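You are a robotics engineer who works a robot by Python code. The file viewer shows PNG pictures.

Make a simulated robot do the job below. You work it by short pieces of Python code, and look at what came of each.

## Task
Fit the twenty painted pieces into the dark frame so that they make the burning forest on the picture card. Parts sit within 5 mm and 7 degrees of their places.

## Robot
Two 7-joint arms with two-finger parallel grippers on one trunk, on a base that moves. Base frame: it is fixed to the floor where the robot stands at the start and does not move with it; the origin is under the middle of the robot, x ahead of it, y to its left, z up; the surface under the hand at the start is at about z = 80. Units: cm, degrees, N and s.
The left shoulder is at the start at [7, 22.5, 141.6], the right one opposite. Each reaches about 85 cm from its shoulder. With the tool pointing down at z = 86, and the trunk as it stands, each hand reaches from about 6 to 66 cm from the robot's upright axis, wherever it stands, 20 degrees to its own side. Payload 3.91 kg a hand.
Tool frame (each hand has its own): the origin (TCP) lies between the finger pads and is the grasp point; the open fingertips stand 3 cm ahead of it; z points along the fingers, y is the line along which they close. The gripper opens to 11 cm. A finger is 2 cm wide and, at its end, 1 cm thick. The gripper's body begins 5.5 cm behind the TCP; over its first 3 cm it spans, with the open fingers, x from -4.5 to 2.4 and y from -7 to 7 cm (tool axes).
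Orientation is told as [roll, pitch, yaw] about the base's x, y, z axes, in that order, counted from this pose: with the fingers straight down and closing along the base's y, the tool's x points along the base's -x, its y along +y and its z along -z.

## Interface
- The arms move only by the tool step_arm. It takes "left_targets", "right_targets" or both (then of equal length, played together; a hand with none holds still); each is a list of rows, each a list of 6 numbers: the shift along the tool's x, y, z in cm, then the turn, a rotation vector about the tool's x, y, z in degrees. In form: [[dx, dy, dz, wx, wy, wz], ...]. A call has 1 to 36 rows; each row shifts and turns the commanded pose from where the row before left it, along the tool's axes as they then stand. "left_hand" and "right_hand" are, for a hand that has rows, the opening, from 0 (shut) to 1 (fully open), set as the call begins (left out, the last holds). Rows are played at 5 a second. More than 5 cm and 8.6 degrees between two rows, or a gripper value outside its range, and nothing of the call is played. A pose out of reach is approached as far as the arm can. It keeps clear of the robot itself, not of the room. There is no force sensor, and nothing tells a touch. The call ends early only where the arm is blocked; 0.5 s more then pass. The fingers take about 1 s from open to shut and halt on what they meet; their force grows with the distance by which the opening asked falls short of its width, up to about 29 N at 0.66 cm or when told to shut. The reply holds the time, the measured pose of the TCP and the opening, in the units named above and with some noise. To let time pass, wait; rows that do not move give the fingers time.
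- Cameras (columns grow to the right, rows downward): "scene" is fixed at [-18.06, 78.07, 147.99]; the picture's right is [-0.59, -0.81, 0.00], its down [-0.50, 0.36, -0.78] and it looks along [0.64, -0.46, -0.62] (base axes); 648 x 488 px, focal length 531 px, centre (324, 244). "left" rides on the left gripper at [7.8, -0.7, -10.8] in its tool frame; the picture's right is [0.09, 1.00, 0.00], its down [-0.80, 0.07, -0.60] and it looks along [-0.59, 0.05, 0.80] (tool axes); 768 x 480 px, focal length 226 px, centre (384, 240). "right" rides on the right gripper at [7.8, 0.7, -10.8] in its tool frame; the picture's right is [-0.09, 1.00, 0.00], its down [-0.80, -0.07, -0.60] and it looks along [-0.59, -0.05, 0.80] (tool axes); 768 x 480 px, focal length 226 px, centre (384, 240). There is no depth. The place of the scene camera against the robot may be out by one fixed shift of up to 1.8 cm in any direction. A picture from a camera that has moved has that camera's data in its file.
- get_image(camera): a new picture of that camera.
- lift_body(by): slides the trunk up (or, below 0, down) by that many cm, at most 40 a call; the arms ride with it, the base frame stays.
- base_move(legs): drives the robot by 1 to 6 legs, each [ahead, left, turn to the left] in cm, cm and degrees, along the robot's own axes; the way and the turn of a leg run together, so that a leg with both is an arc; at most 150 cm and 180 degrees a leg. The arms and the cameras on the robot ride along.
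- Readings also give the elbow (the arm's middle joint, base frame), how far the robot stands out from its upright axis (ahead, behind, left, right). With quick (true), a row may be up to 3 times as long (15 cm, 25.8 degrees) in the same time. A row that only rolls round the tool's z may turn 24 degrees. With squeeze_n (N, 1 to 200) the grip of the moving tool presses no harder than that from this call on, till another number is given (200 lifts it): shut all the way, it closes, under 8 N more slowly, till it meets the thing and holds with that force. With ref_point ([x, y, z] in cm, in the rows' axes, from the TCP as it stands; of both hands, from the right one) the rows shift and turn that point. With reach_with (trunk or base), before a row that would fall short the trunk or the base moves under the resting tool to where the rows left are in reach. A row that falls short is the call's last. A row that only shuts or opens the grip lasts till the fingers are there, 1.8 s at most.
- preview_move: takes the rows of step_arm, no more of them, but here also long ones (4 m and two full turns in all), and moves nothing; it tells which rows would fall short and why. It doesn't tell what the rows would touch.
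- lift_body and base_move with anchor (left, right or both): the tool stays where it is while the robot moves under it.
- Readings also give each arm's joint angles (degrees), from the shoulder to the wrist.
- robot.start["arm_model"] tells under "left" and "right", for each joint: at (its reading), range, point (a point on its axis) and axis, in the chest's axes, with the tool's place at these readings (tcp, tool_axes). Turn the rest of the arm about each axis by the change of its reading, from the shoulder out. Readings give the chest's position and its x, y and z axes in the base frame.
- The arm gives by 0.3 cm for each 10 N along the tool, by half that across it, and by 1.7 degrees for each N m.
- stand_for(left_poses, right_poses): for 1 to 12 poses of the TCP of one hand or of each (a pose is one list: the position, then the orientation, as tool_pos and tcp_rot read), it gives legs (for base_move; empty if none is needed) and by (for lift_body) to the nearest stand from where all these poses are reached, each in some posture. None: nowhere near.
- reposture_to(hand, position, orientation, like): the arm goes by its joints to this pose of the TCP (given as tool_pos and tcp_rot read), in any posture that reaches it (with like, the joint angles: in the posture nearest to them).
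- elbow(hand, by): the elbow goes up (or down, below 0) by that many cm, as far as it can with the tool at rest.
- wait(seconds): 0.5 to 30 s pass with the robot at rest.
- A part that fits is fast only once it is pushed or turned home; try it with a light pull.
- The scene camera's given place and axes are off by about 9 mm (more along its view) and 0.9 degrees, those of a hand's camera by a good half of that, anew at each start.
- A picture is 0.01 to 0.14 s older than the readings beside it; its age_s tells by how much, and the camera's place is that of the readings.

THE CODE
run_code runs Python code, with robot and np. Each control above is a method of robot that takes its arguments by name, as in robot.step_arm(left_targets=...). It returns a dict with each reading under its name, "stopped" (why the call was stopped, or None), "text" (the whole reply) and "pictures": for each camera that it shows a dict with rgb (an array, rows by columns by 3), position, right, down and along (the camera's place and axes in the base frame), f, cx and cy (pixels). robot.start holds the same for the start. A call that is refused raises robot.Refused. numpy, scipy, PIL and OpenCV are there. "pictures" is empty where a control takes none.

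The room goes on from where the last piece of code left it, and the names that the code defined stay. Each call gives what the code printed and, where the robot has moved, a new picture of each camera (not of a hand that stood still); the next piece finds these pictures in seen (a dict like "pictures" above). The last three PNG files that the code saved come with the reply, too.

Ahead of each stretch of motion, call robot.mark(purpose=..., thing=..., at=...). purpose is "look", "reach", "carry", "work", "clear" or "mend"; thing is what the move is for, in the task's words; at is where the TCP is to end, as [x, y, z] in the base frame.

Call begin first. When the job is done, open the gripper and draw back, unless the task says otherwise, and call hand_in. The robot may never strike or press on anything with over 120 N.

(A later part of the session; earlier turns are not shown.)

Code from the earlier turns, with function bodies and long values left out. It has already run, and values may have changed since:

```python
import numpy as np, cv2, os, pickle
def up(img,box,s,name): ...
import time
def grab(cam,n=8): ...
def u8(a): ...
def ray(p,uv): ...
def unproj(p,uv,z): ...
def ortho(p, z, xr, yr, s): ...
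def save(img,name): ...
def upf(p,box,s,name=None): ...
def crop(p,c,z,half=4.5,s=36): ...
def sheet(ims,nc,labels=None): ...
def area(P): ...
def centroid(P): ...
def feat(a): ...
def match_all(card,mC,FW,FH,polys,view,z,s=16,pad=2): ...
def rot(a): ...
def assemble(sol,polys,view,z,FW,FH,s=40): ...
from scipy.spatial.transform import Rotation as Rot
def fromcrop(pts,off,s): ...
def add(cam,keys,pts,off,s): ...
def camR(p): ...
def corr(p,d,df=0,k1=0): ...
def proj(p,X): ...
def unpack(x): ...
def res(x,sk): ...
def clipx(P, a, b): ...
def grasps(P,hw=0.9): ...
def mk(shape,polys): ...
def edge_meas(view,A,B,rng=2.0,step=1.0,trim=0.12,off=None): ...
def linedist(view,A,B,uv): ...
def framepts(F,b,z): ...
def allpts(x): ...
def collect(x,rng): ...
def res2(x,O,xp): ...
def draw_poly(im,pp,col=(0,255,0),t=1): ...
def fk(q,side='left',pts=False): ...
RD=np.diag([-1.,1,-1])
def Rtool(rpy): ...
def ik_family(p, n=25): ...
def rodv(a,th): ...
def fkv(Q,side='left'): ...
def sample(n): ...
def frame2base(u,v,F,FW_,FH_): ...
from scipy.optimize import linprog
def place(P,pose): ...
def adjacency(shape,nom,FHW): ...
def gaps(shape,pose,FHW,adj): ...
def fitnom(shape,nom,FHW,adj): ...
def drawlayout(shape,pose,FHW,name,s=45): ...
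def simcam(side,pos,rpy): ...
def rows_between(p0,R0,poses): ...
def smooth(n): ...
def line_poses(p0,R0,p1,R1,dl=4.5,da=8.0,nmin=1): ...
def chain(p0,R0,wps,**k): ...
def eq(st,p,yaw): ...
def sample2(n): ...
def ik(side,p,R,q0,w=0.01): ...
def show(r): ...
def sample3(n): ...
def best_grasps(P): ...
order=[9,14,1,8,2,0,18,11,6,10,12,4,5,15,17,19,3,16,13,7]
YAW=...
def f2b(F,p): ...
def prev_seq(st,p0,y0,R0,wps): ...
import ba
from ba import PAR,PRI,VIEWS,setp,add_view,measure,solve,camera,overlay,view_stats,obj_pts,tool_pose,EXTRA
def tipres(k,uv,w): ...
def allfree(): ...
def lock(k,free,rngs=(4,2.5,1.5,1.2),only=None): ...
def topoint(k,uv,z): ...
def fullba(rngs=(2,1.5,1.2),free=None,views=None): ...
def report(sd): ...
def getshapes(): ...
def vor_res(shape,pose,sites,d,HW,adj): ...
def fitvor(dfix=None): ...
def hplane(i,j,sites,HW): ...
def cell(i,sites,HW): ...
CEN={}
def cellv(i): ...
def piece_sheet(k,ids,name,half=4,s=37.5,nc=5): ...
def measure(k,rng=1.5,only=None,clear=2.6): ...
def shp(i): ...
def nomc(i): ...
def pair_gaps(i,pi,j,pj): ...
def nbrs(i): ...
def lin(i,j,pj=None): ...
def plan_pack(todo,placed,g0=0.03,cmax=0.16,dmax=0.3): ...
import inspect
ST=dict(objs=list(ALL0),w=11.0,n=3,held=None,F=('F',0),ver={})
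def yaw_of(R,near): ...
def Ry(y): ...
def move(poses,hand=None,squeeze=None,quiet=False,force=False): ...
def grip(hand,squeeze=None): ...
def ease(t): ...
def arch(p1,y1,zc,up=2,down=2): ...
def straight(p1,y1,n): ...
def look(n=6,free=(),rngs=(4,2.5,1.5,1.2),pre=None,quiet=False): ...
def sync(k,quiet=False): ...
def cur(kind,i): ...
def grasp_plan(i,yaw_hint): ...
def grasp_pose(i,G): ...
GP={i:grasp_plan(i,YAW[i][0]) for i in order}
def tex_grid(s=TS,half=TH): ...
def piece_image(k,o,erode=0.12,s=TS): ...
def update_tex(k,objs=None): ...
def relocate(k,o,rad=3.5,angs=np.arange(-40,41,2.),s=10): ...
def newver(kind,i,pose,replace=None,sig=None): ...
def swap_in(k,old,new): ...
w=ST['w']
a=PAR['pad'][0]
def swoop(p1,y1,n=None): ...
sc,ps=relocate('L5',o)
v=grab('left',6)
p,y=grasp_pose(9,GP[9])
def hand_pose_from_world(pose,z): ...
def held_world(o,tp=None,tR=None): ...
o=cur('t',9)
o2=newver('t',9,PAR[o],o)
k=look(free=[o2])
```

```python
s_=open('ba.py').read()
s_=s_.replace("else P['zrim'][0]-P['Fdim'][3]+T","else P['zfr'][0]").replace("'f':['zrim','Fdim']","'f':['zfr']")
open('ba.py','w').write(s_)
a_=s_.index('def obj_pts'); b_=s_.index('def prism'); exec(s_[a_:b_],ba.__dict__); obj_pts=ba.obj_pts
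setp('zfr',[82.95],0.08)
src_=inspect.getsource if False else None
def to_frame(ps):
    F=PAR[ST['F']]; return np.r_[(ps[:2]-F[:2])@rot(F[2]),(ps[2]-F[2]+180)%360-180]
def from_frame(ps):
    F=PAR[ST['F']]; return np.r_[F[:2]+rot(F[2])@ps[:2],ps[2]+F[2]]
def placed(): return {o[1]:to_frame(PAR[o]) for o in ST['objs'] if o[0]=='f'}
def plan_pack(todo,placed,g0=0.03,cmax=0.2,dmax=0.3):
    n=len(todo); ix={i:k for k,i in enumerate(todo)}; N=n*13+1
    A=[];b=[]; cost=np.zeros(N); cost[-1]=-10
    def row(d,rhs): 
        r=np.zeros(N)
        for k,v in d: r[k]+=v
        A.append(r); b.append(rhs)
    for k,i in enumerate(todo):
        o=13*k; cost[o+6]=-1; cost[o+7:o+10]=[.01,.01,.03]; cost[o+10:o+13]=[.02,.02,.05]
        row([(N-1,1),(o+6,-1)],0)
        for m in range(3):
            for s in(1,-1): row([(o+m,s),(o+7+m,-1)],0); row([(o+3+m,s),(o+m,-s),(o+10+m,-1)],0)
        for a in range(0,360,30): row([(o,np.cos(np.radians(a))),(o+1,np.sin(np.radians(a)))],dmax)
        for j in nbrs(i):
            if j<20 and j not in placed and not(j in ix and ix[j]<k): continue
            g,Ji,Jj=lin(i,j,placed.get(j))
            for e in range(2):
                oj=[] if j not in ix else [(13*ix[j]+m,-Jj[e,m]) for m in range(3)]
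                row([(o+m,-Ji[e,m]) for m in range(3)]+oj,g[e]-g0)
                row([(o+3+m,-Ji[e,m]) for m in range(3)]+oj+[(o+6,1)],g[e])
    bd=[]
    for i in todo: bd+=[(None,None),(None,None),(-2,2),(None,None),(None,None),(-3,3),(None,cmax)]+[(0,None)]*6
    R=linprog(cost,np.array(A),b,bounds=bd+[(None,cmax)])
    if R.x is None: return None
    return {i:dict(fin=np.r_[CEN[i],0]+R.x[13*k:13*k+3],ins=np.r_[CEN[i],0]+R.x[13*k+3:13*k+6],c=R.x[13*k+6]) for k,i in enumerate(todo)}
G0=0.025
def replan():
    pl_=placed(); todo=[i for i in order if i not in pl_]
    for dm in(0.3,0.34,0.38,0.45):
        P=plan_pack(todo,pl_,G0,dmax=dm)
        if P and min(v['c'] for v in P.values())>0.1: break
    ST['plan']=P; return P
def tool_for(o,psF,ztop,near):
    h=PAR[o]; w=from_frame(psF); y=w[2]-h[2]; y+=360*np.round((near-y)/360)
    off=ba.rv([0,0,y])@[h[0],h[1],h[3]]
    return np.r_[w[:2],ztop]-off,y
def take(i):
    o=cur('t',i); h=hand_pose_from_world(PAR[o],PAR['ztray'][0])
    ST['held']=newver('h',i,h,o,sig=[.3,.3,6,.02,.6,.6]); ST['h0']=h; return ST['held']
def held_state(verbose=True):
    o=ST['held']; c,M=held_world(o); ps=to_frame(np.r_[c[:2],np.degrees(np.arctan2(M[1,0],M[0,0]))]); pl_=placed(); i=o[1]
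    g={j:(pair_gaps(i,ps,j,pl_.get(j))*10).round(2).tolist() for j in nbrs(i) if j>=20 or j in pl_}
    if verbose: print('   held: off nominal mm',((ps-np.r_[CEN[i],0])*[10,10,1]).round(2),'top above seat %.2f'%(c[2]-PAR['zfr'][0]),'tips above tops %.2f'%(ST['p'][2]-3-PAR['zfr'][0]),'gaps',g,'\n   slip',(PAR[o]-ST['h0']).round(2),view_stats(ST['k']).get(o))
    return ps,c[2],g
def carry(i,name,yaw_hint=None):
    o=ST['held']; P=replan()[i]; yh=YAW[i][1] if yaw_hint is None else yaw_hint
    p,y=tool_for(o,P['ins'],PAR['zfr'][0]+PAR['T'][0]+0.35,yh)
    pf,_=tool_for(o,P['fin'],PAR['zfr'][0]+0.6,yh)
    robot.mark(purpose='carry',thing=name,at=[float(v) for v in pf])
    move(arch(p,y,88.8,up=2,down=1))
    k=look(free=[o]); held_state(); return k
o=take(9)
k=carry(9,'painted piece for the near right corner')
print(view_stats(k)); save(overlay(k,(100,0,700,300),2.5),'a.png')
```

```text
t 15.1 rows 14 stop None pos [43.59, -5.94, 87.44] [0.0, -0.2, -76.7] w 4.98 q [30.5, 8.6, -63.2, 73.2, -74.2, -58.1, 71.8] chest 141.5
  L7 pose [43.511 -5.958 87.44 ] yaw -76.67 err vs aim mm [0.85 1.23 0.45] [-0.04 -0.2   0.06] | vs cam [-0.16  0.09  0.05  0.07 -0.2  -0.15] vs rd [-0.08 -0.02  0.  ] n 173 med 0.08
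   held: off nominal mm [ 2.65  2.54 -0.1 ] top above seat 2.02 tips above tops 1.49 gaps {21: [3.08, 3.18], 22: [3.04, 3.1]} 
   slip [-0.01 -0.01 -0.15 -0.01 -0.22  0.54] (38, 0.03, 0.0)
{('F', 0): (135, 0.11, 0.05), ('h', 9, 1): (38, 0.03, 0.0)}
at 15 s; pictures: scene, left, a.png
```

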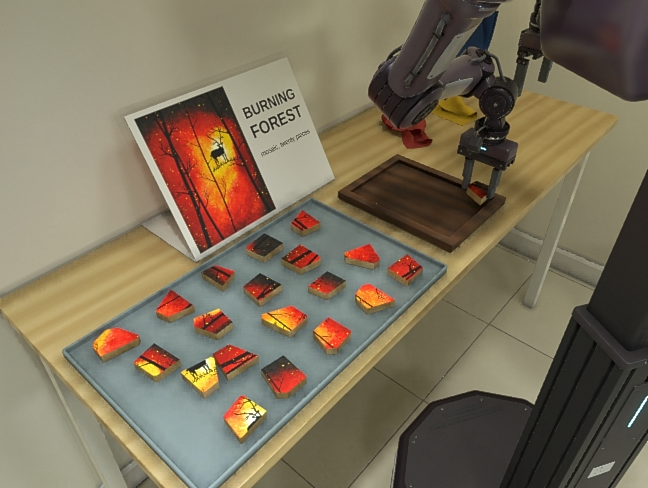

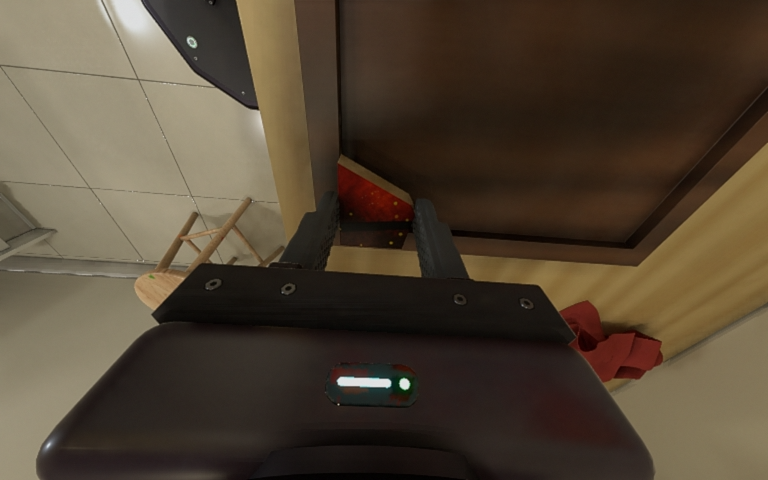

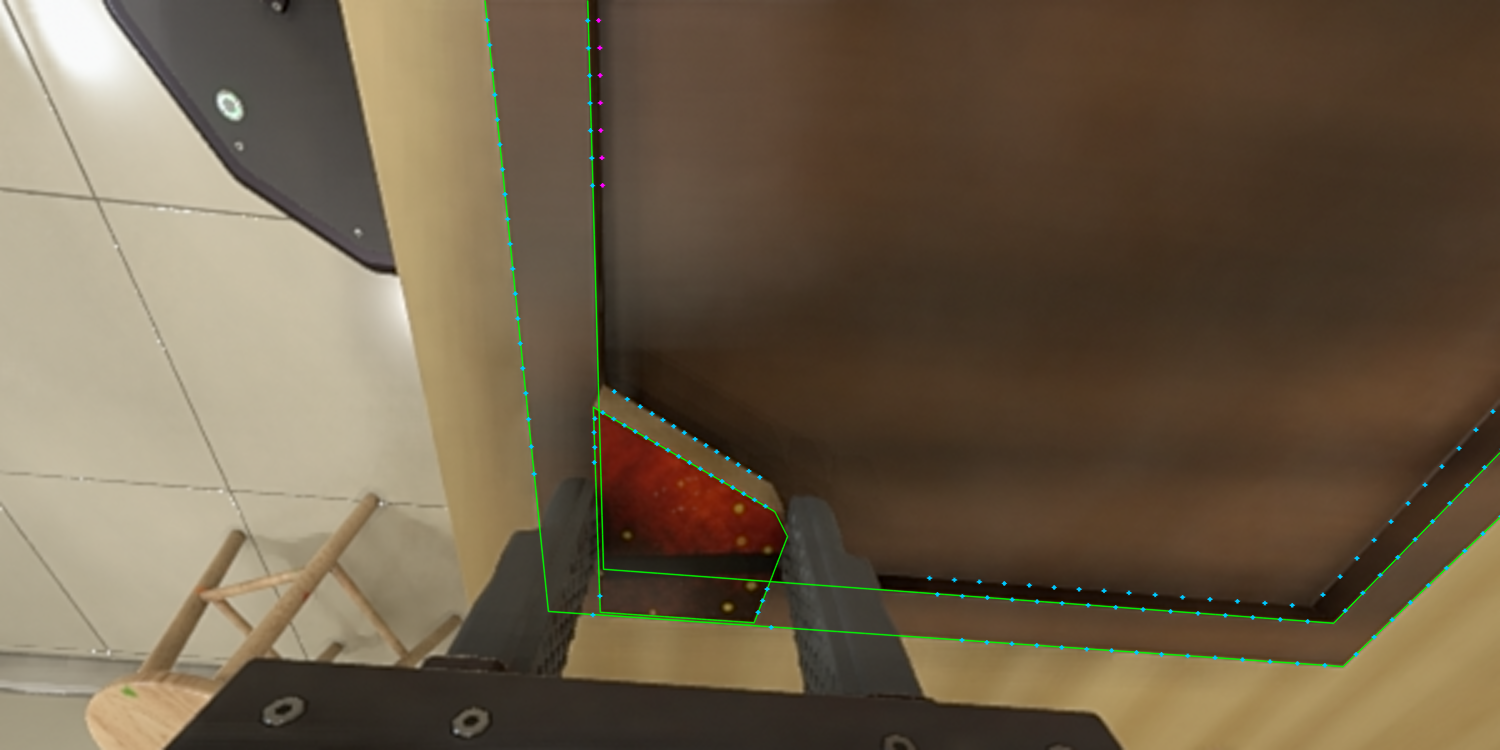

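```python
def convex_overlap(A,B):
    return cv2.intersectConvexConvex(np.float32(A),np.float32(B))[0]>1e-4
def release_height(o,psF,extra=0.7,clr=0.1):
    """height of the piece's top at which the fingertips just clear what lies under them"""
    h=PAR[o]; depth=h[3]+3; p,y=tool_for(o,psF,0,ST['yaw']); w=ST['w']; zs=PAR['zfr'][0]; z=zs+0.06
    for sg in(1,-1):
        Q=np.array([[1.3,w/2-.05],[-1.3,w/2-.05],[-1.3,w/2+1.3+extra/2],[1.3,w/2+1.3+extra/2]])*[1,sg]; Q=place(Q,np.r_[p[:2],y])
        F=PAR[ST['F']]; q=(Q-F[:2])@rot(F[2])
        if (abs(q)>PAR['Fdim'][:2]/2-0.1).any(): z=max(z,PAR['zrim'][0]+clr+depth)
        for f in ST['objs']:
            if f[0]=='f' and convex_overlap(Q,place(shp(f[1]),PAR[f])): z=max(z,zs+clr+depth)
    return z
def lower(i,slide=1.0):
    o=ST['held']; P=replan()[i]; zr=max(release_height(o,P['fin']),release_height(o,P['ins'])); ST['zr']=zr
    c,_=held_world(o); z0=c[2]
    pa,ya=tool_for(o,P['ins'],z0-0.1,ST['yaw']); pb,_=tool_for(o,P['ins'],zr,ST['yaw'])
    fin=P['ins']+(P['fin']-P['ins'])*slide; pc,yc=tool_for(o,fin,zr,ST['yaw'])
    path=[(pa,ya),(pa+(pb-pa)*.25,ya),(pa+(pb-pa)*.7,ya),(pb,ya)]
    if np.linalg.norm(pc-pb)>0.02 or abs(yc-ya)>0.3: path+=[((pb+pc)/2,(ya+yc)/2),(pc,yc)]
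    print('   plan: clearance %.2f mm'%(P['c']*10),'fin',((P['fin']-np.r_[CEN[i],0])*[10,10,1]).round(2),'slide',((P['fin']-P['ins'])*[10,10,1]).round(2),'drop %.2f'%(zr-PAR['zfr'][0]),'min future c %.2f'%(10*min(v['c'] for v in ST['plan'].values())))
    move(path)
    o2=newver('h',i,PAR[o],o,sig=[.3,.3,6,.02,.6,.6]); ST['held']=o2
    k=look(free=[o2]); held_state(); return k
sd=fullba((1.2,)); sync('L7'); held_state()
for kk in[('he','left'),'T','ztray','zrim','Fdim','tile']: print(kk,PAR[kk].round(3))
k=lower(9); save(overlay(k,(230,60,560,290),4.5),'a.png')
```

```text
L7 pose [43.535 -5.968 87.453] yaw -76.64 err vs aim mm [1.09 1.14 0.58] [-0.13 -0.18  0.08] | vs cam [-0.13  0.08  0.06 -0.02 -0.18 -0.13] vs rd [-0.06 -0.03  0.01] n 173 med 0.08
   held: off nominal mm [ 2.66  2.42 -0.01] top above seat 2.05 tips above tops 1.50 gaps {21: [3.19, 3.2], 22: [2.87, 2.87]} 
   slip [ 0.01 -0.01 -0.07  0.    0.01  0.44] (38, 0.03, 0.0)
('he', 'left') [ 0.457  0.12   0.446 -0.312  0.138 -0.299 -0.    -0.008 -0.465]
T [1.639]
ztray [82.205]
zrim [82.297]
Fdim [25.968 19.479  1.969  0.932]
tile [25.972 19.501]
   plan: clearance 2.00 mm fin [-0.29 -0.2  -0.  ] slide [-1.75 -1.75 -0.  ] drop 0.06 min future c 1.33
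  t 16.6 rows 6 stop None pos [43.24, -6.36, 85.45] [0.0, -0.1, -76.7] w 4.98 q [30.5, 8.0, -65.5, 69.9, -68.3, -56.8, 67.4] chest 141.51
  L8 pose [43.321 -6.296 85.579] yaw -76.74 err vs aim mm [0.04 0.   1.11] [-0.11 -0.15 -0.11] | vs cam [-0.07  0.06 -0.05 -0.1  -0.03 -0.14] vs rd [0.08 0.06 0.13] n 193 med 0.10
   held: off nominal mm [-0.24 -0.18 -0.06] top above seat 0.17 tips above tops -0.37 gaps {21: [0.27, 0.33], 22: [0.25, 0.29]} 
   slip [-0.   -0.02 -0.02 -0.   -0.23  0.28] (50, 0.07, 0.02)
at 17 s; pictures: scene, left, a.png
```

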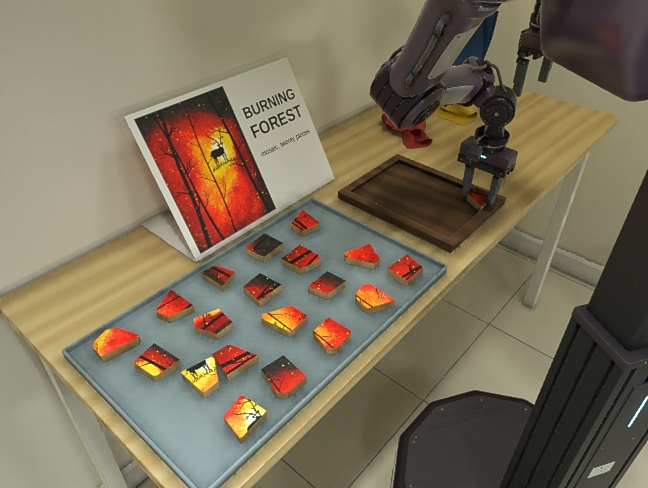

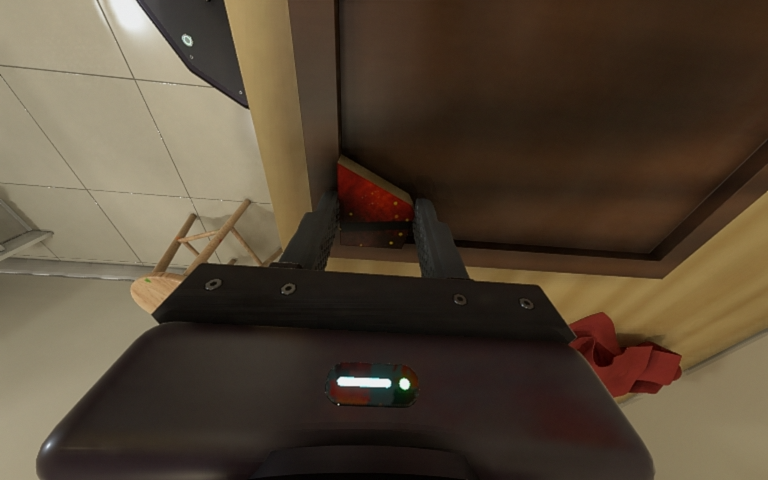

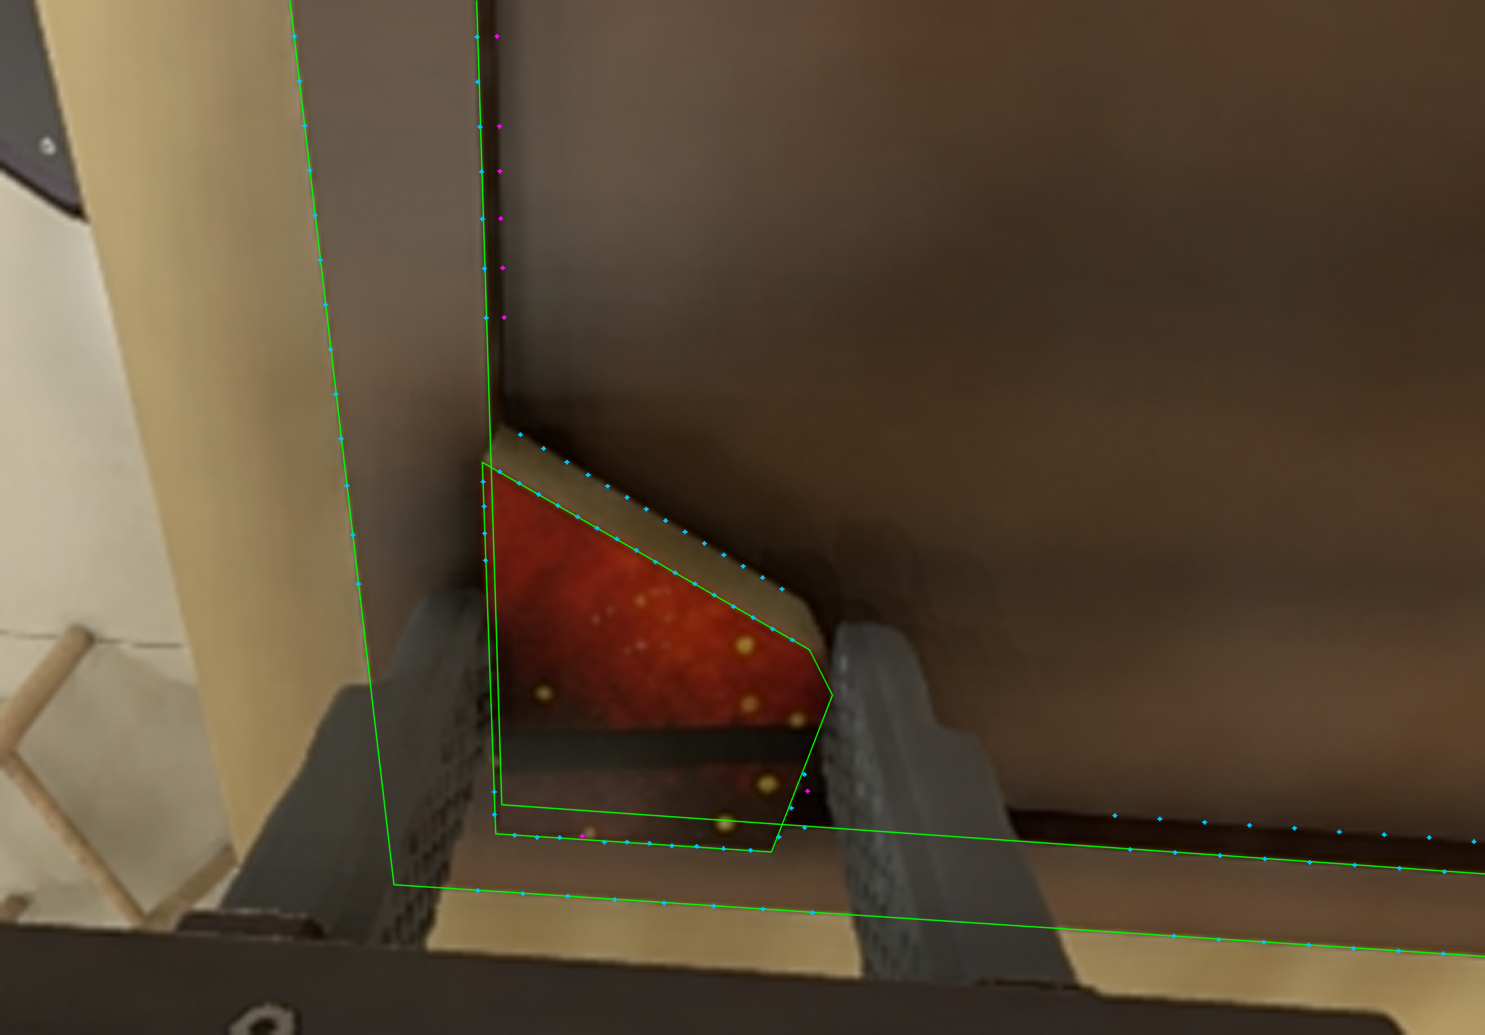

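```python
def release(i,name,free=()):
    o=ST['held']; ps,z,g=held_state(False)
    robot.mark(purpose='clear',thing=name,at=[float(v) for v in ST['p']+[0,0,2.5]])
    grip(ST['w']+0.8)
    f=newver('f',i,from_frame(ps),o); ST['held']=None
    k=look(free=[f]+list(free)); seated(i,k); return k
def seated(i,k):
    f=cur('f',i); pl_=placed(); ps=pl_[i]
    g={j:(pair_gaps(i,ps,j,pl_.get(j))*10).round(2).tolist() for j in nbrs(i) if j>=20 or j in pl_}
    # free height and tilt, as a check that it lies flat
    keep=PAR[f].copy(); PAR[f]=np.r_[keep,0,0,0]; PRI[f]=(PAR[f].copy(),np.array([1,1,10,.5,6,6.])); sd=solve([f],[k],iters=4,extra=False); ex=PAR[f][3:].copy(); PAR[f]=keep; PRI.pop(f)
    print('   SEATED',i,'off nominal mm',((ps-np.r_[CEN[i],0])*[10,10,1]).round(2),'gaps',g,'dz,tilt',ex.round(2),'+-',sd[f][3:].round(2),view_stats(k).get(f))
    return ex
NAME=lambda i:'painted piece for row %d from the bottom, place %d from the right'%(order.index(i)//4+1,order.index(i)%4+1)
k=release(9,'painted piece for the near right corner',free=['zfr']); print(PAR['zfr']); save(overlay(k,(230,60,560,290),4.5),'a.png')
```

```text
t 17.3 rows 1 stop None pos [43.26, -6.4, 85.44] [-0.1, 0.0, -76.7] w 5.74 q [30.5, 7.9, -65.4, 69.7, -68.4, -56.7, 67.4] chest 141.51
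  L9 pose [43.327 -6.349 85.565] yaw -76.73 err vs aim mm [ 0.05 -0.53 -0.14] [0.1  0.13 0.01] | vs cam [-0.05  0.08  0.03 -0.14 -0.13 -0.11] vs rd [0.07 0.05 0.12] n 204 med 0.11
   SEATED 9 off nominal mm [-0.3  -0.31 -0.01] gaps {21: [0.24, 0.25], 22: [0.13, 0.14]} dz,tilt [-0.01 -0.2  -0.22] +- [0.02 0.21 0.43] (62, 0.09, 0.06)
[83.09654484]
at 17 s; pictures: scene, left, a.png
```

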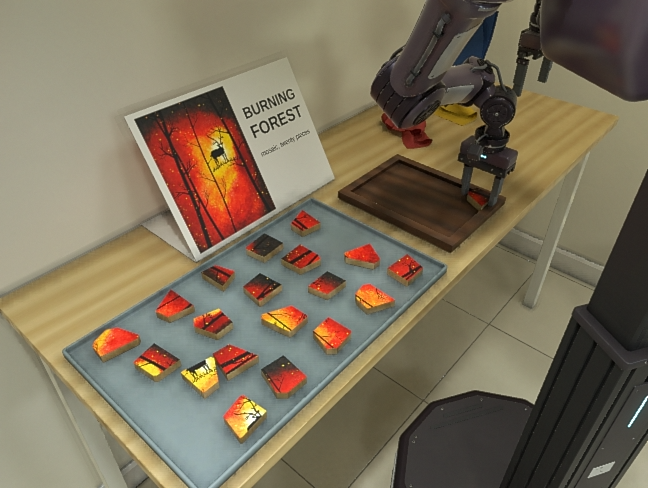

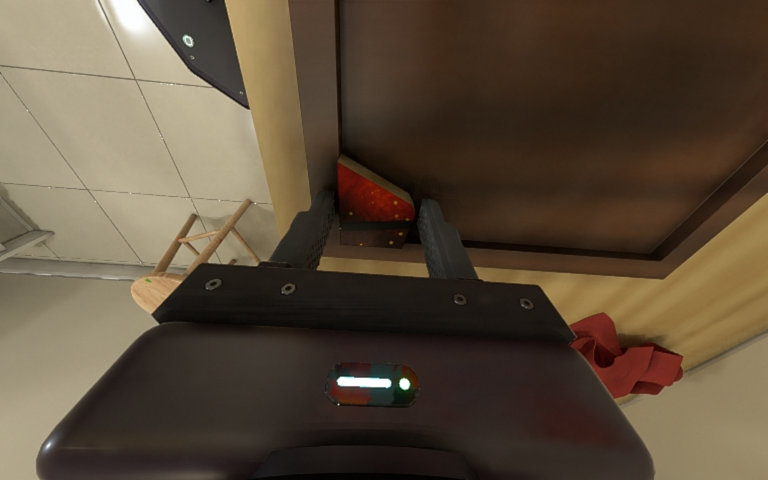

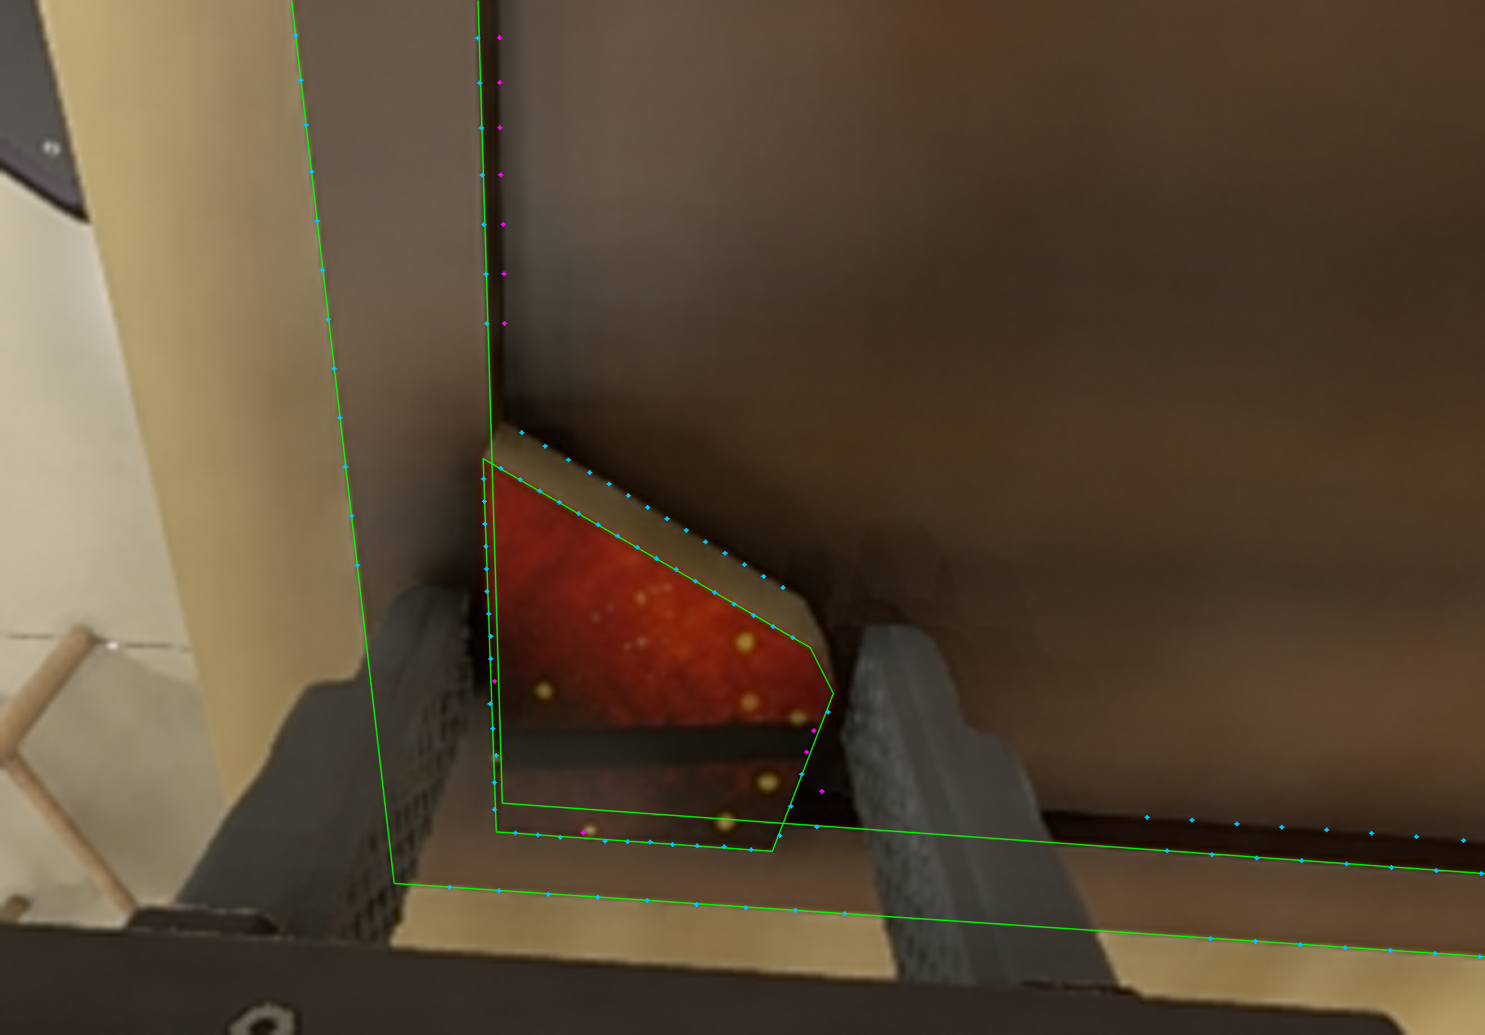

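```python
def obj_edges(o,X):
    if o[0]=='F':
        return [(e,(e+1)%4,(0,)) for e in range(4)]+[(8+e,8+(e+1)%4,(0,)) for e in range(4)]+[(12+e,12+(e+1)%4,(6+e,)) for e in range(4)]
    m=len(X)//2
    return [(e,(e+1)%m,(0,)) for e in range(m)]+[(m+e,m+(e+1)%m,(2+e,)) for e in range(m)]
ba.obj_edges=obj_edges
PAR['Fdim'][3]=0.8; PRI['Fdim']=(PAR['Fdim'].copy(),np.array([1,1,1,1e-3])); PRI['zfr']=(np.array([83.1]),np.array([0.1]))
t0=time.time(); sd=fullba((1.2,)); print(time.time()-t0); sync(ST['k'])
for kk in[('he','left'),'T','ztray','zrim','zfr','ztab','Fdim','tile']: print(kk,PAR[kk].round(3),sd[kk].round(3))
seated(9,ST['k'])
DEPTH=0.48
def fit_ok(k,o):
    s=view_stats(k).get(o); return s is not None and s[0]>=25 and s[1]<0.35 and s[2]<0.3
def check_piece(k,i):
    o=cur('t',i); sc,ps=relocate(k,o,rad=4.0,angs=np.arange(-30,31,3.))
    d=ps-PAR[o]; moved=np.hypot(*d[:2])>0.25 or abs(d[2])>4 or not fit_ok(k,o)
    print('   piece',i,'match %.2f'%sc,d.round(2),view_stats(k).get(o),'MOVED' if moved else '')
    if moved:
        o2=newver('t',i,ps,o); swap_in(k,o,o2); lock(k,[('v',k),o2],(3,2,1.5,1.2)); sync(k); print('   now',PAR[o2],view_stats(k).get(o2))
    return moved
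def reach(i,yaw_hint=None):
    GP[i]=grasp_plan(i,YAW[i][0] if yaw_hint is None else yaw_hint); p,y=grasp_pose(i,GP[i])
    robot.mark(purpose='reach',thing=NAME(i),at=[float(v) for v in p])
    move(arch(p+[0,0,1.7],y,88.5,up=1,down=0),hand=GP[i]['w']+1.5)
    k=look(); moved=check_piece(k,i); update_tex(k); return k,moved
k,moved=reach(14); save(overlay(k,(170,60,600,300),3),'a.png')
```

```text
3.2899069786071777
  L9 pose [43.347 -6.346 85.59 ] yaw -76.75 err vs aim mm [ 0.26 -0.5   0.12] [ 0.16  0.2  -0.01] | vs cam [-0.03  0.09  0.05 -0.07 -0.05 -0.13] vs rd [0.09 0.05 0.15] n 155 med 0.06
('he', 'left') [ 0.451  0.115  0.446 -0.312  0.112 -0.3   -0.    -0.213 -0.543] [0.026 0.022 0.013 0.08  0.082 0.045 0.    0.13  0.179]
T [1.638] [0.004]
ztray [82.194] [0.038]
zrim [82.292] [0.038]
zfr [83.123] [0.041]
ztab [80.508] [0.04]
Fdim [25.971 19.492  1.968  0.8  ] [0.03  0.022 0.003 0.001]
tile [25.966 19.495] [0.032 0.025]
   SEATED 9 off nominal mm [-0.22 -0.11  0.01] gaps {21: [0.36, 0.35], 22: [0.44, 0.42]} dz,tilt [-0.01 -0.12 -0.11] +- [0.03 0.21 0.43] (62, 0.07, 0.06)
  t 20.8 rows 12 stop None pos [41.99, 26.37, 85.86] [0.1, 0.0, -94.9] w 6.94 q [10.6, 66.1, -63.3, 108.1, -45.1, -37.3, 31.5] chest 141.55
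  L10 pose [42.188 26.374 85.953] yaw -94.98 err vs aim mm [-1.32 -0.73 -4.62] [ 0.11 -0.13  0.39] | vs cam [-0.02  0.08  0.08  0.02 -0.1  -0.05] vs rd [0.2  0.   0.09] n 376 med 0.16
   piece 14 match 0.92 [0. 0. 0.] (65, 0.19, 0.0)
at 21 s; pictures: scene, left, a.png
```

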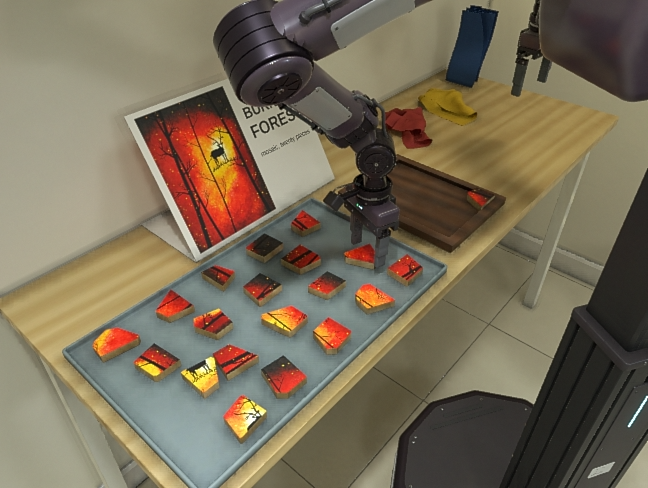

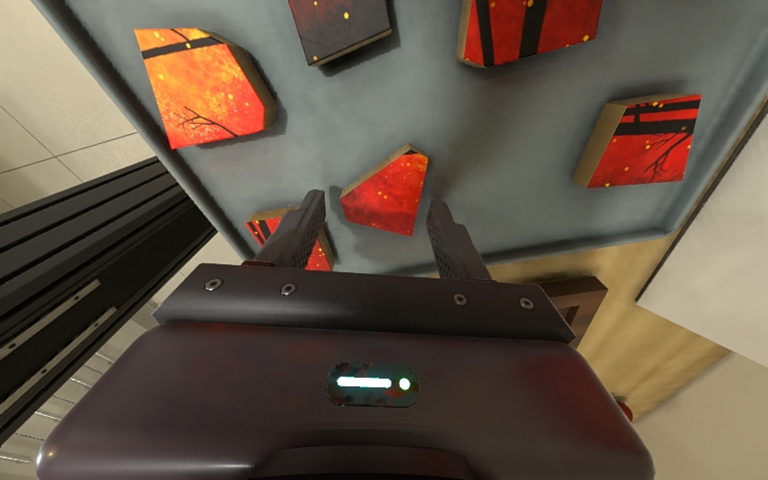

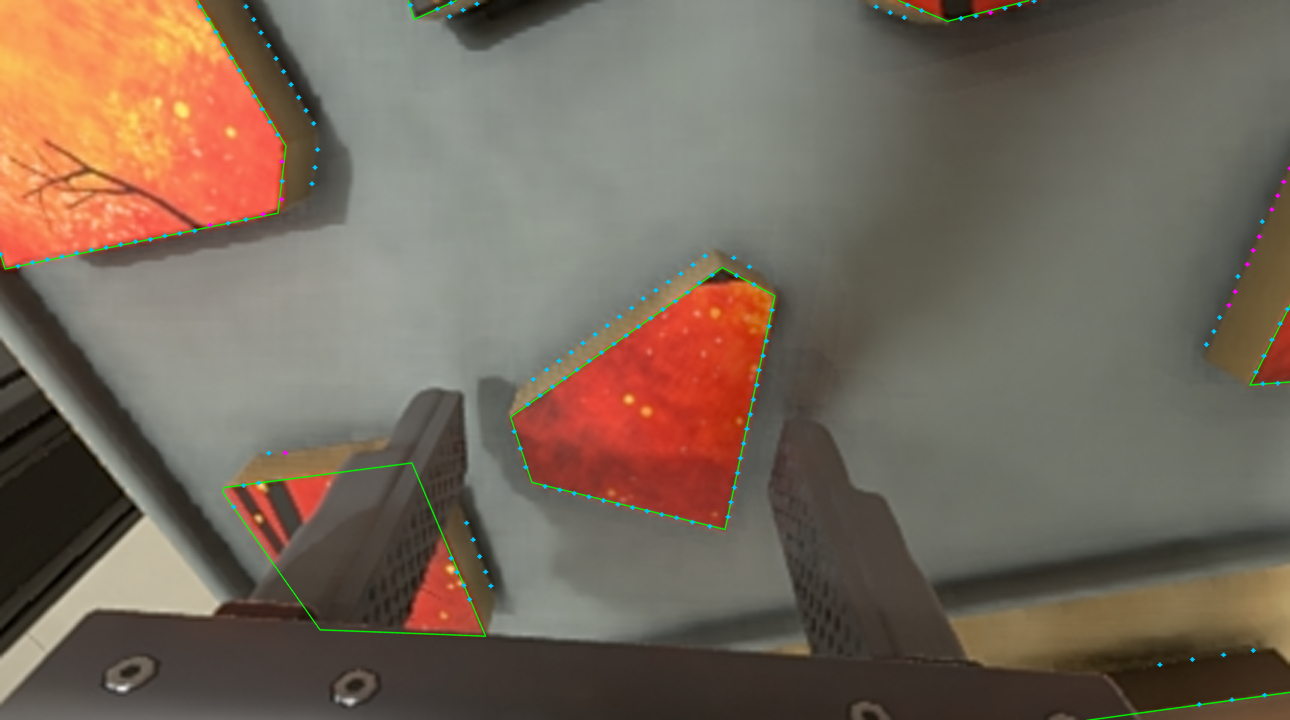

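```python
def arch(p1,y1,zc,up=2,down=1):
    p0,y0=ST['p'],ST['yaw']; p1=np.array(p1,float); L=np.linalg.norm(p1[:2]-p0[:2]); A=abs(y1-y0)
    m=max(L/4.3,A/8.2); n=max(3,int(np.ceil(m+2)))
    def prof(n): return np.minimum(1,np.minimum(np.arange(1,n+1)/3.5,(np.arange(n,0,-1)/4.)**1.5))
    while prof(n).max()/prof(n).sum()*m>1: n+=1
    vel=prof(n); h=np.r_[np.zeros(up),np.cumsum(vel)/vel.sum(),np.ones(down)]; N=len(h); out=[]
    B=[.12,.45,.8,.96,1.]
    for k in range(N):
        a=ease(min(1,(k+1)/(up+2.))); j=k-(N-len(B)); b=B[j] if j>=0 else 0
        z=(p0[2]+(zc-p0[2])*a)*(1-b)+p1[2]*b
        out.append((np.r_[p0[:2]+(p1[:2]-p0[:2])*h[k],z],y0+(y1-y0)*h[k]))
    return out
def pick(i):
    p,y=grasp_pose(i,GP[i]); move(swoop(p,y))
    k=look(n=4); o=cur('t',i)
    if not fit_ok(k,o): check_piece(k,i)
    p,y=grasp_pose(i,GP[i]); d=p-ST['p']; print('   trim mm',(d*10).round(2),round(y-ST['yaw'],2))
    assert np.linalg.norm(d)<0.8
    if abs(d[2])>0.06 or np.hypot(*d[:2])>0.2: move([(p,y)]*3,hand=0,squeeze=12)
    else: grip(0,12)
    o=cur('t',i); o2=newver('t',i,PAR[o],o)
    k=look(free=[o2],rngs=(5,3,2,1.2)); h=hand_pose_from_world(PAR[o2],PAR['ztray'][0])
    print('   gripped: w %.2f (plan %.2f) depth %.2f shift'%(ST['w'],GP[i]['w'],h[3]+3),(PAR[o2]-PAR[o]).round(2),view_stats(k).get(o2))
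    assert abs(ST['w']-GP[i]['w'])<0.35 and fit_ok(k,o2) and 0.3<h[3]+3<0.8
    take(i); return k
k=pick(14); save(overlay(k,(230,60,560,290),4),'a.png')
```

```text
t 21.8 rows 3 stop None pos [42.17, 26.42, 84.91] [-0.2, -0.4, -95.4] w 6.94 q [10.6, 65.0, -63.7, 105.8, -43.9, -36.1, 29.3] chest 141.55
  L11 pose [42.347 26.429 84.941] yaw -95.47 err vs aim mm [ 0.27 -0.18  2.27] [-0.32  0.25 -0.1 ] | vs cam [-0.07  0.01  0.04  0.1  -0.06 -0.04] vs rd [0.18 0.01 0.03] n 399 med 0.18
   trim mm [-0.27  0.18 -2.27] 0.1
  t 23.1 rows 3 stop None pos [42.1, 26.38, 84.8] [-0.1, 0.1, -95.4] w 5.47 q [10.6, 64.5, -63.8, 105.6, -44.0, -37.0, 29.4] chest 141.56
  L12 pose [42.333 26.372 84.807] yaw -95.47 err vs aim mm [ 0.14 -0.74  0.92] [ 0.17 -0.   -0.1 ] | vs cam [-0.06  0.05  0.08 -0.06 -0.15 -0.08] vs rd [ 0.23 -0.01  0.01] n 395 med 0.15
   gripped: w 5.47 (plan 5.49) depth 0.39 shift [ 0.01 -0.01 -0.24] (57, 0.16, 0.0)
at 23 s; pictures: scene, left, a.png
```

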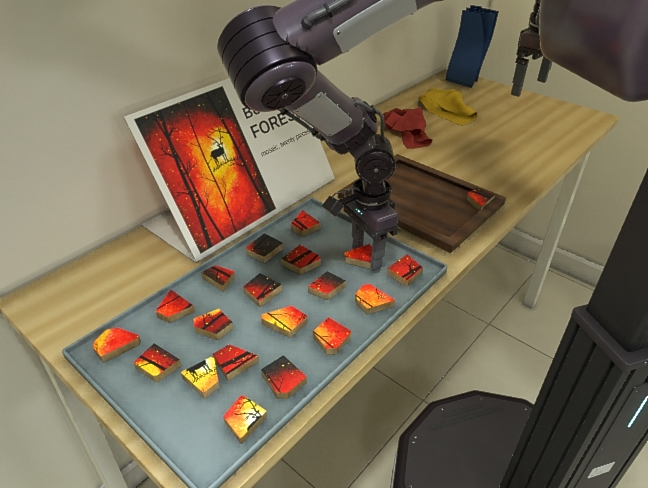

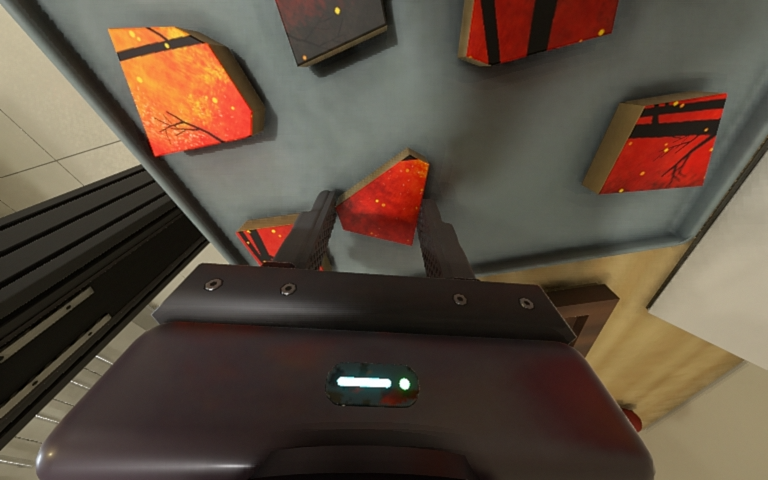

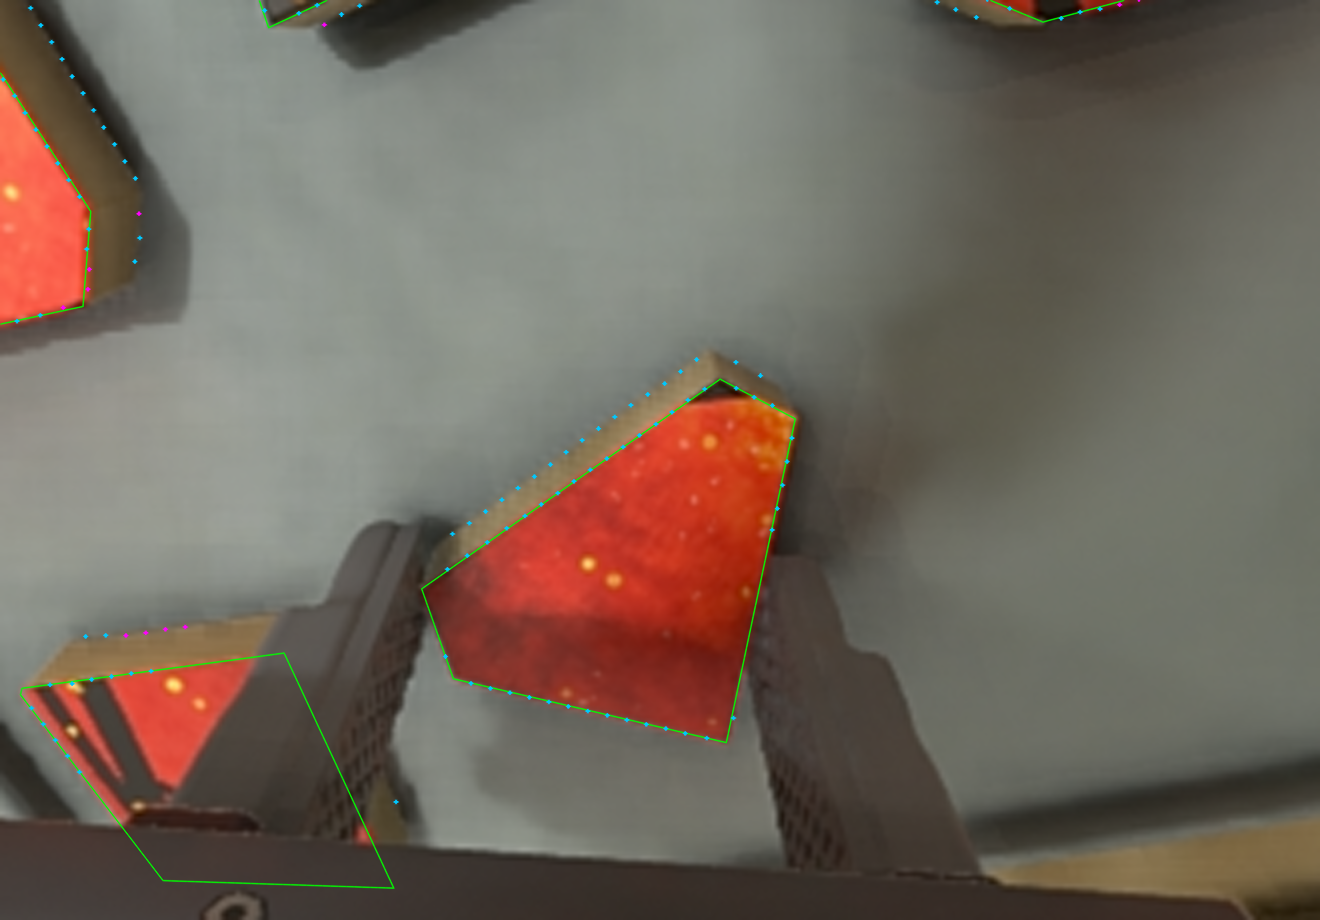

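```python
def carry(i,yaw_hint=None):
    o=ST['held']; P=replan()[i]; yh=YAW[i][1] if yaw_hint is None else yaw_hint
    p,y=tool_for(o,P['ins'],PAR['zfr'][0]+PAR['T'][0]+0.45,yh)
    pf,_=tool_for(o,P['fin'],PAR['zfr'][0]+0.5,yh)
    robot.mark(purpose='carry',thing=NAME(i),at=[float(v) for v in pf])
    move(arch(p,y,88.8,up=2,down=1))
    k=look(free=[o]); held_state(); return k
k=carry(14); print(view_stats(k)); save(overlay(k,(170,0,640,300),3),'a.png')
```

```text
t 26.5 rows 13 stop None pos [42.61, -2.09, 87.94] [0.1, -0.3, -92.3] w 5.45 q [31.8, 16.9, -68.8, 83.2, -76.0, -53.5, 63.6] chest 141.44
  L13 pose [42.619 -1.976 88.067] yaw -92.32 err vs aim mm [-0.31  1.77  2.43] [-0.3  -0.12 -0.1 ] | vs cam [-0.11  0.07  0.05  0.07  0.02 -0.04] vs rd [0.01 0.11 0.13] n 174 med 0.08
   held: off nominal mm [ 1.59  1.81 -0.15] top above seat 2.37 tips above tops 1.94 gaps {9: [3.6, 3.69], 21: [2.12, 2.17]} 
   slip [-0.01 -0.   -0.05  0.03 -0.37  0.26] (53, 0.18, 0.04)
{('F', 0): (109, 0.05, 0.0), ('f', 9, 1): (12, 0.2, 0.08), ('h', 14, 1): (53, 0.18, 0.04)}
at 27 s; pictures: scene, left, a.png
```

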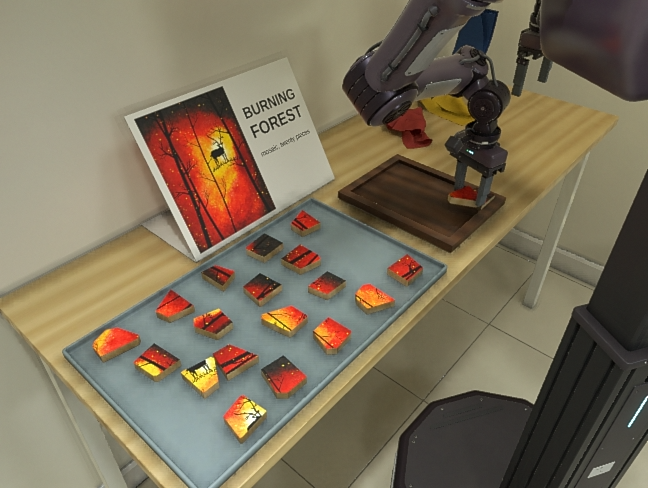

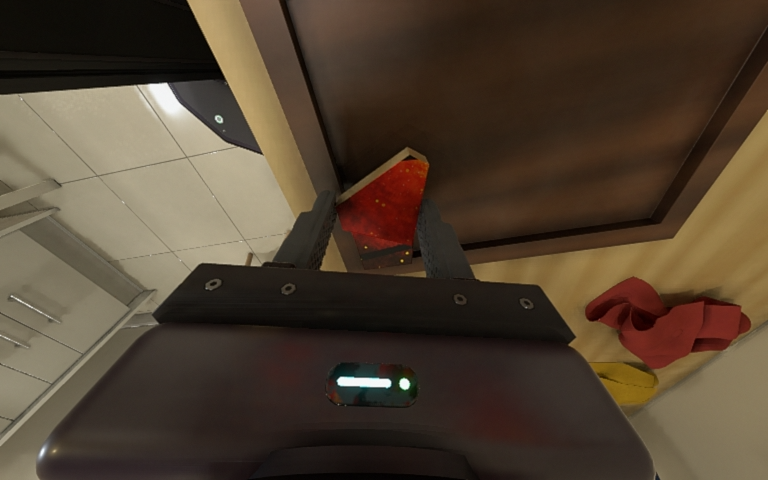

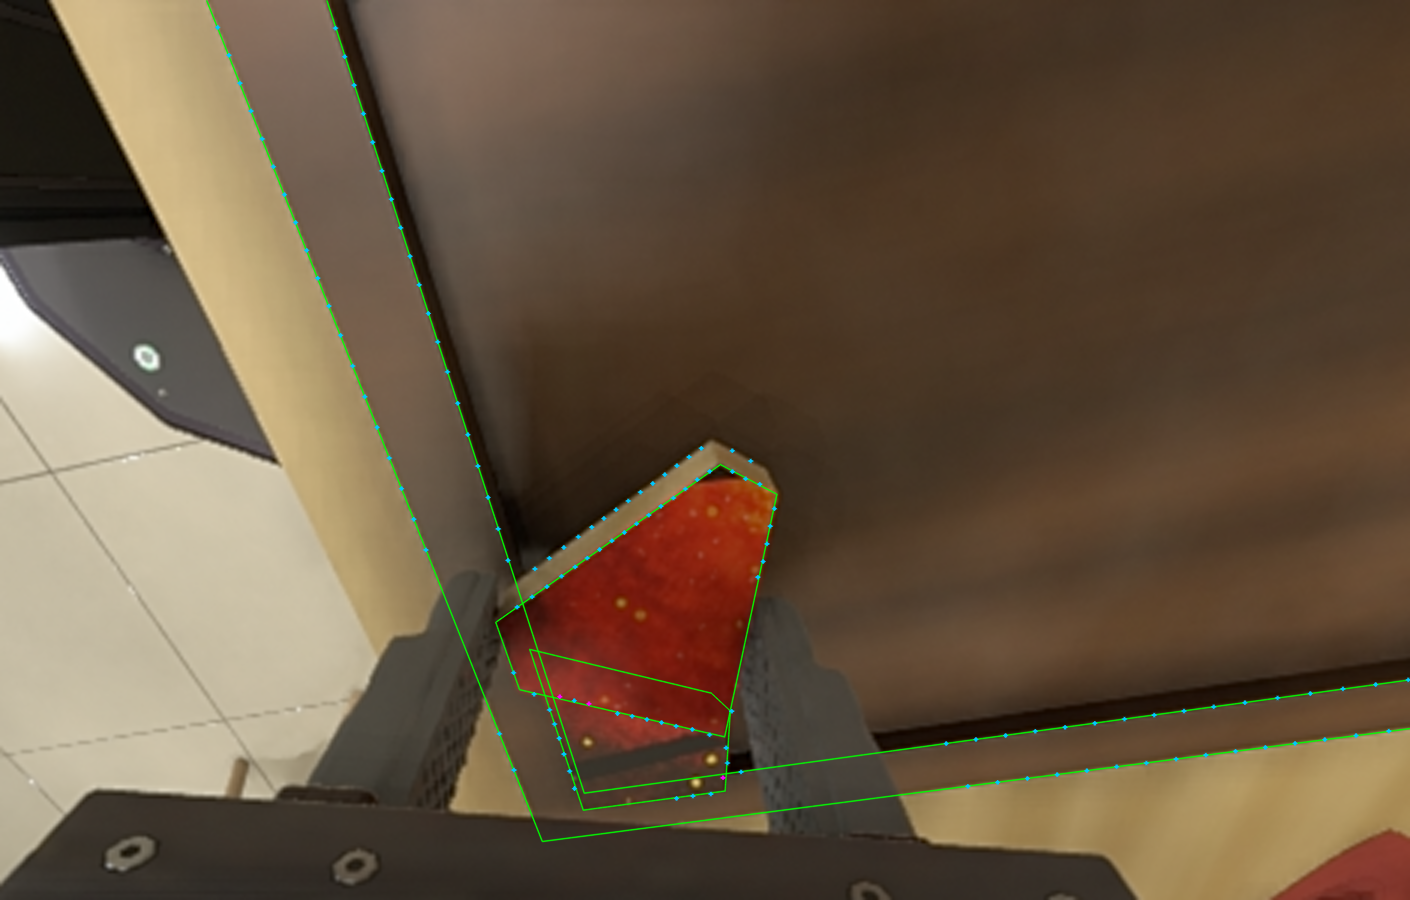

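```python
OFF=[]; ST['off']=np.array([-0.065,0.023,0.32])
_sync=sync
def sync(k,quiet=False):
    p0=ST['p'].copy(); _sync(k,quiet); ST['off']=ST['off']+ST['p']-p0
    if OFF and OFF[-1][0]==k: OFF.pop()
    OFF.append((k,ST['off'].copy(),ST['p'].copy(),ST['yaw']))
    if not quiet: print('      cum off mm',(ST['off']*10).round(1))
def lower(i,slide=1.0,dz=0.0):
    o=ST['held']; P=replan()[i]; zr=max(release_height(o,P['fin']),release_height(o,P['ins'])); ST['zr']=zr; zr+=dz
    c,_=held_world(o); z0=c[2]
    pa,ya=tool_for(o,P['ins'],z0-0.15,ST['yaw']); pb,_=tool_for(o,P['ins'],zr,ST['yaw'])
    fin=P['ins']+(P['fin']-P['ins'])*slide; pc,yc=tool_for(o,fin,zr,ST['yaw'])
    path=[(pa,ya),(pa+(pb-pa)*.3,ya),(pa+(pb-pa)*.7,ya),(pa+(pb-pa)*.95,ya),((pb+pc)/2,(ya+yc)/2),(pc,yc)]
    print('   plan: clearance %.2f mm'%(P['c']*10),'fin',((P['fin']-np.r_[CEN[i],0])*[10,10,1]).round(2),'slide',((P['fin']-P['ins'])*[10,10,1]).round(2),'drop %.2f'%(zr-PAR['zfr'][0]),'min future c %.2f'%(10*min(v['c'] for v in ST['plan'].values())))
    move(path)
    o2=newver('h',i,PAR[o],o,sig=[.3,.3,6,.02,.6,.6]); ST['held']=o2
    k=look(free=[o2]); held_state(); return k
k=lower(14,dz=0.08); save(overlay(k,(230,60,560,290),4),'a.png')
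```

```text
plan: clearance 2.00 mm fin [-0.32 -1.01  0.  ] slide [-1.75 -1.08  0.  ] drop 0.14 min future c 1.36
  t 28.0 rows 6 stop None pos [42.48, -2.3, 85.7] [0.1, 0.4, -92.3] w 5.45 q [31.6, 15.5, -70.9, 78.6, -70.3, -53.1, 58.9] chest 141.44
  L14 pose [42.525 -2.285 85.777] yaw -92.29 err vs aim mm [ 0.18  0.25 -0.65] [ 0.41 -0.03 -0.12] | vs cam [ 0.19  0.13  0.13 -0.05  0.11 -0.13] vs rd [0.04 0.01 0.08] n 149 med 0.06
      cum off mm [-0.5  0.5  2.6]
   held: off nominal mm [ 0.08 -0.52  0.02] top above seat 0.09 tips above tops -0.35 gaps {9: [0.92, 0.86], 21: [0.65, 0.64]} 
   slip [-0.03  0.01  0.09  0.05 -0.08  0.5 ] (45, 0.08, 0.0)
at 28 s; pictures: scene, left, a.png
```

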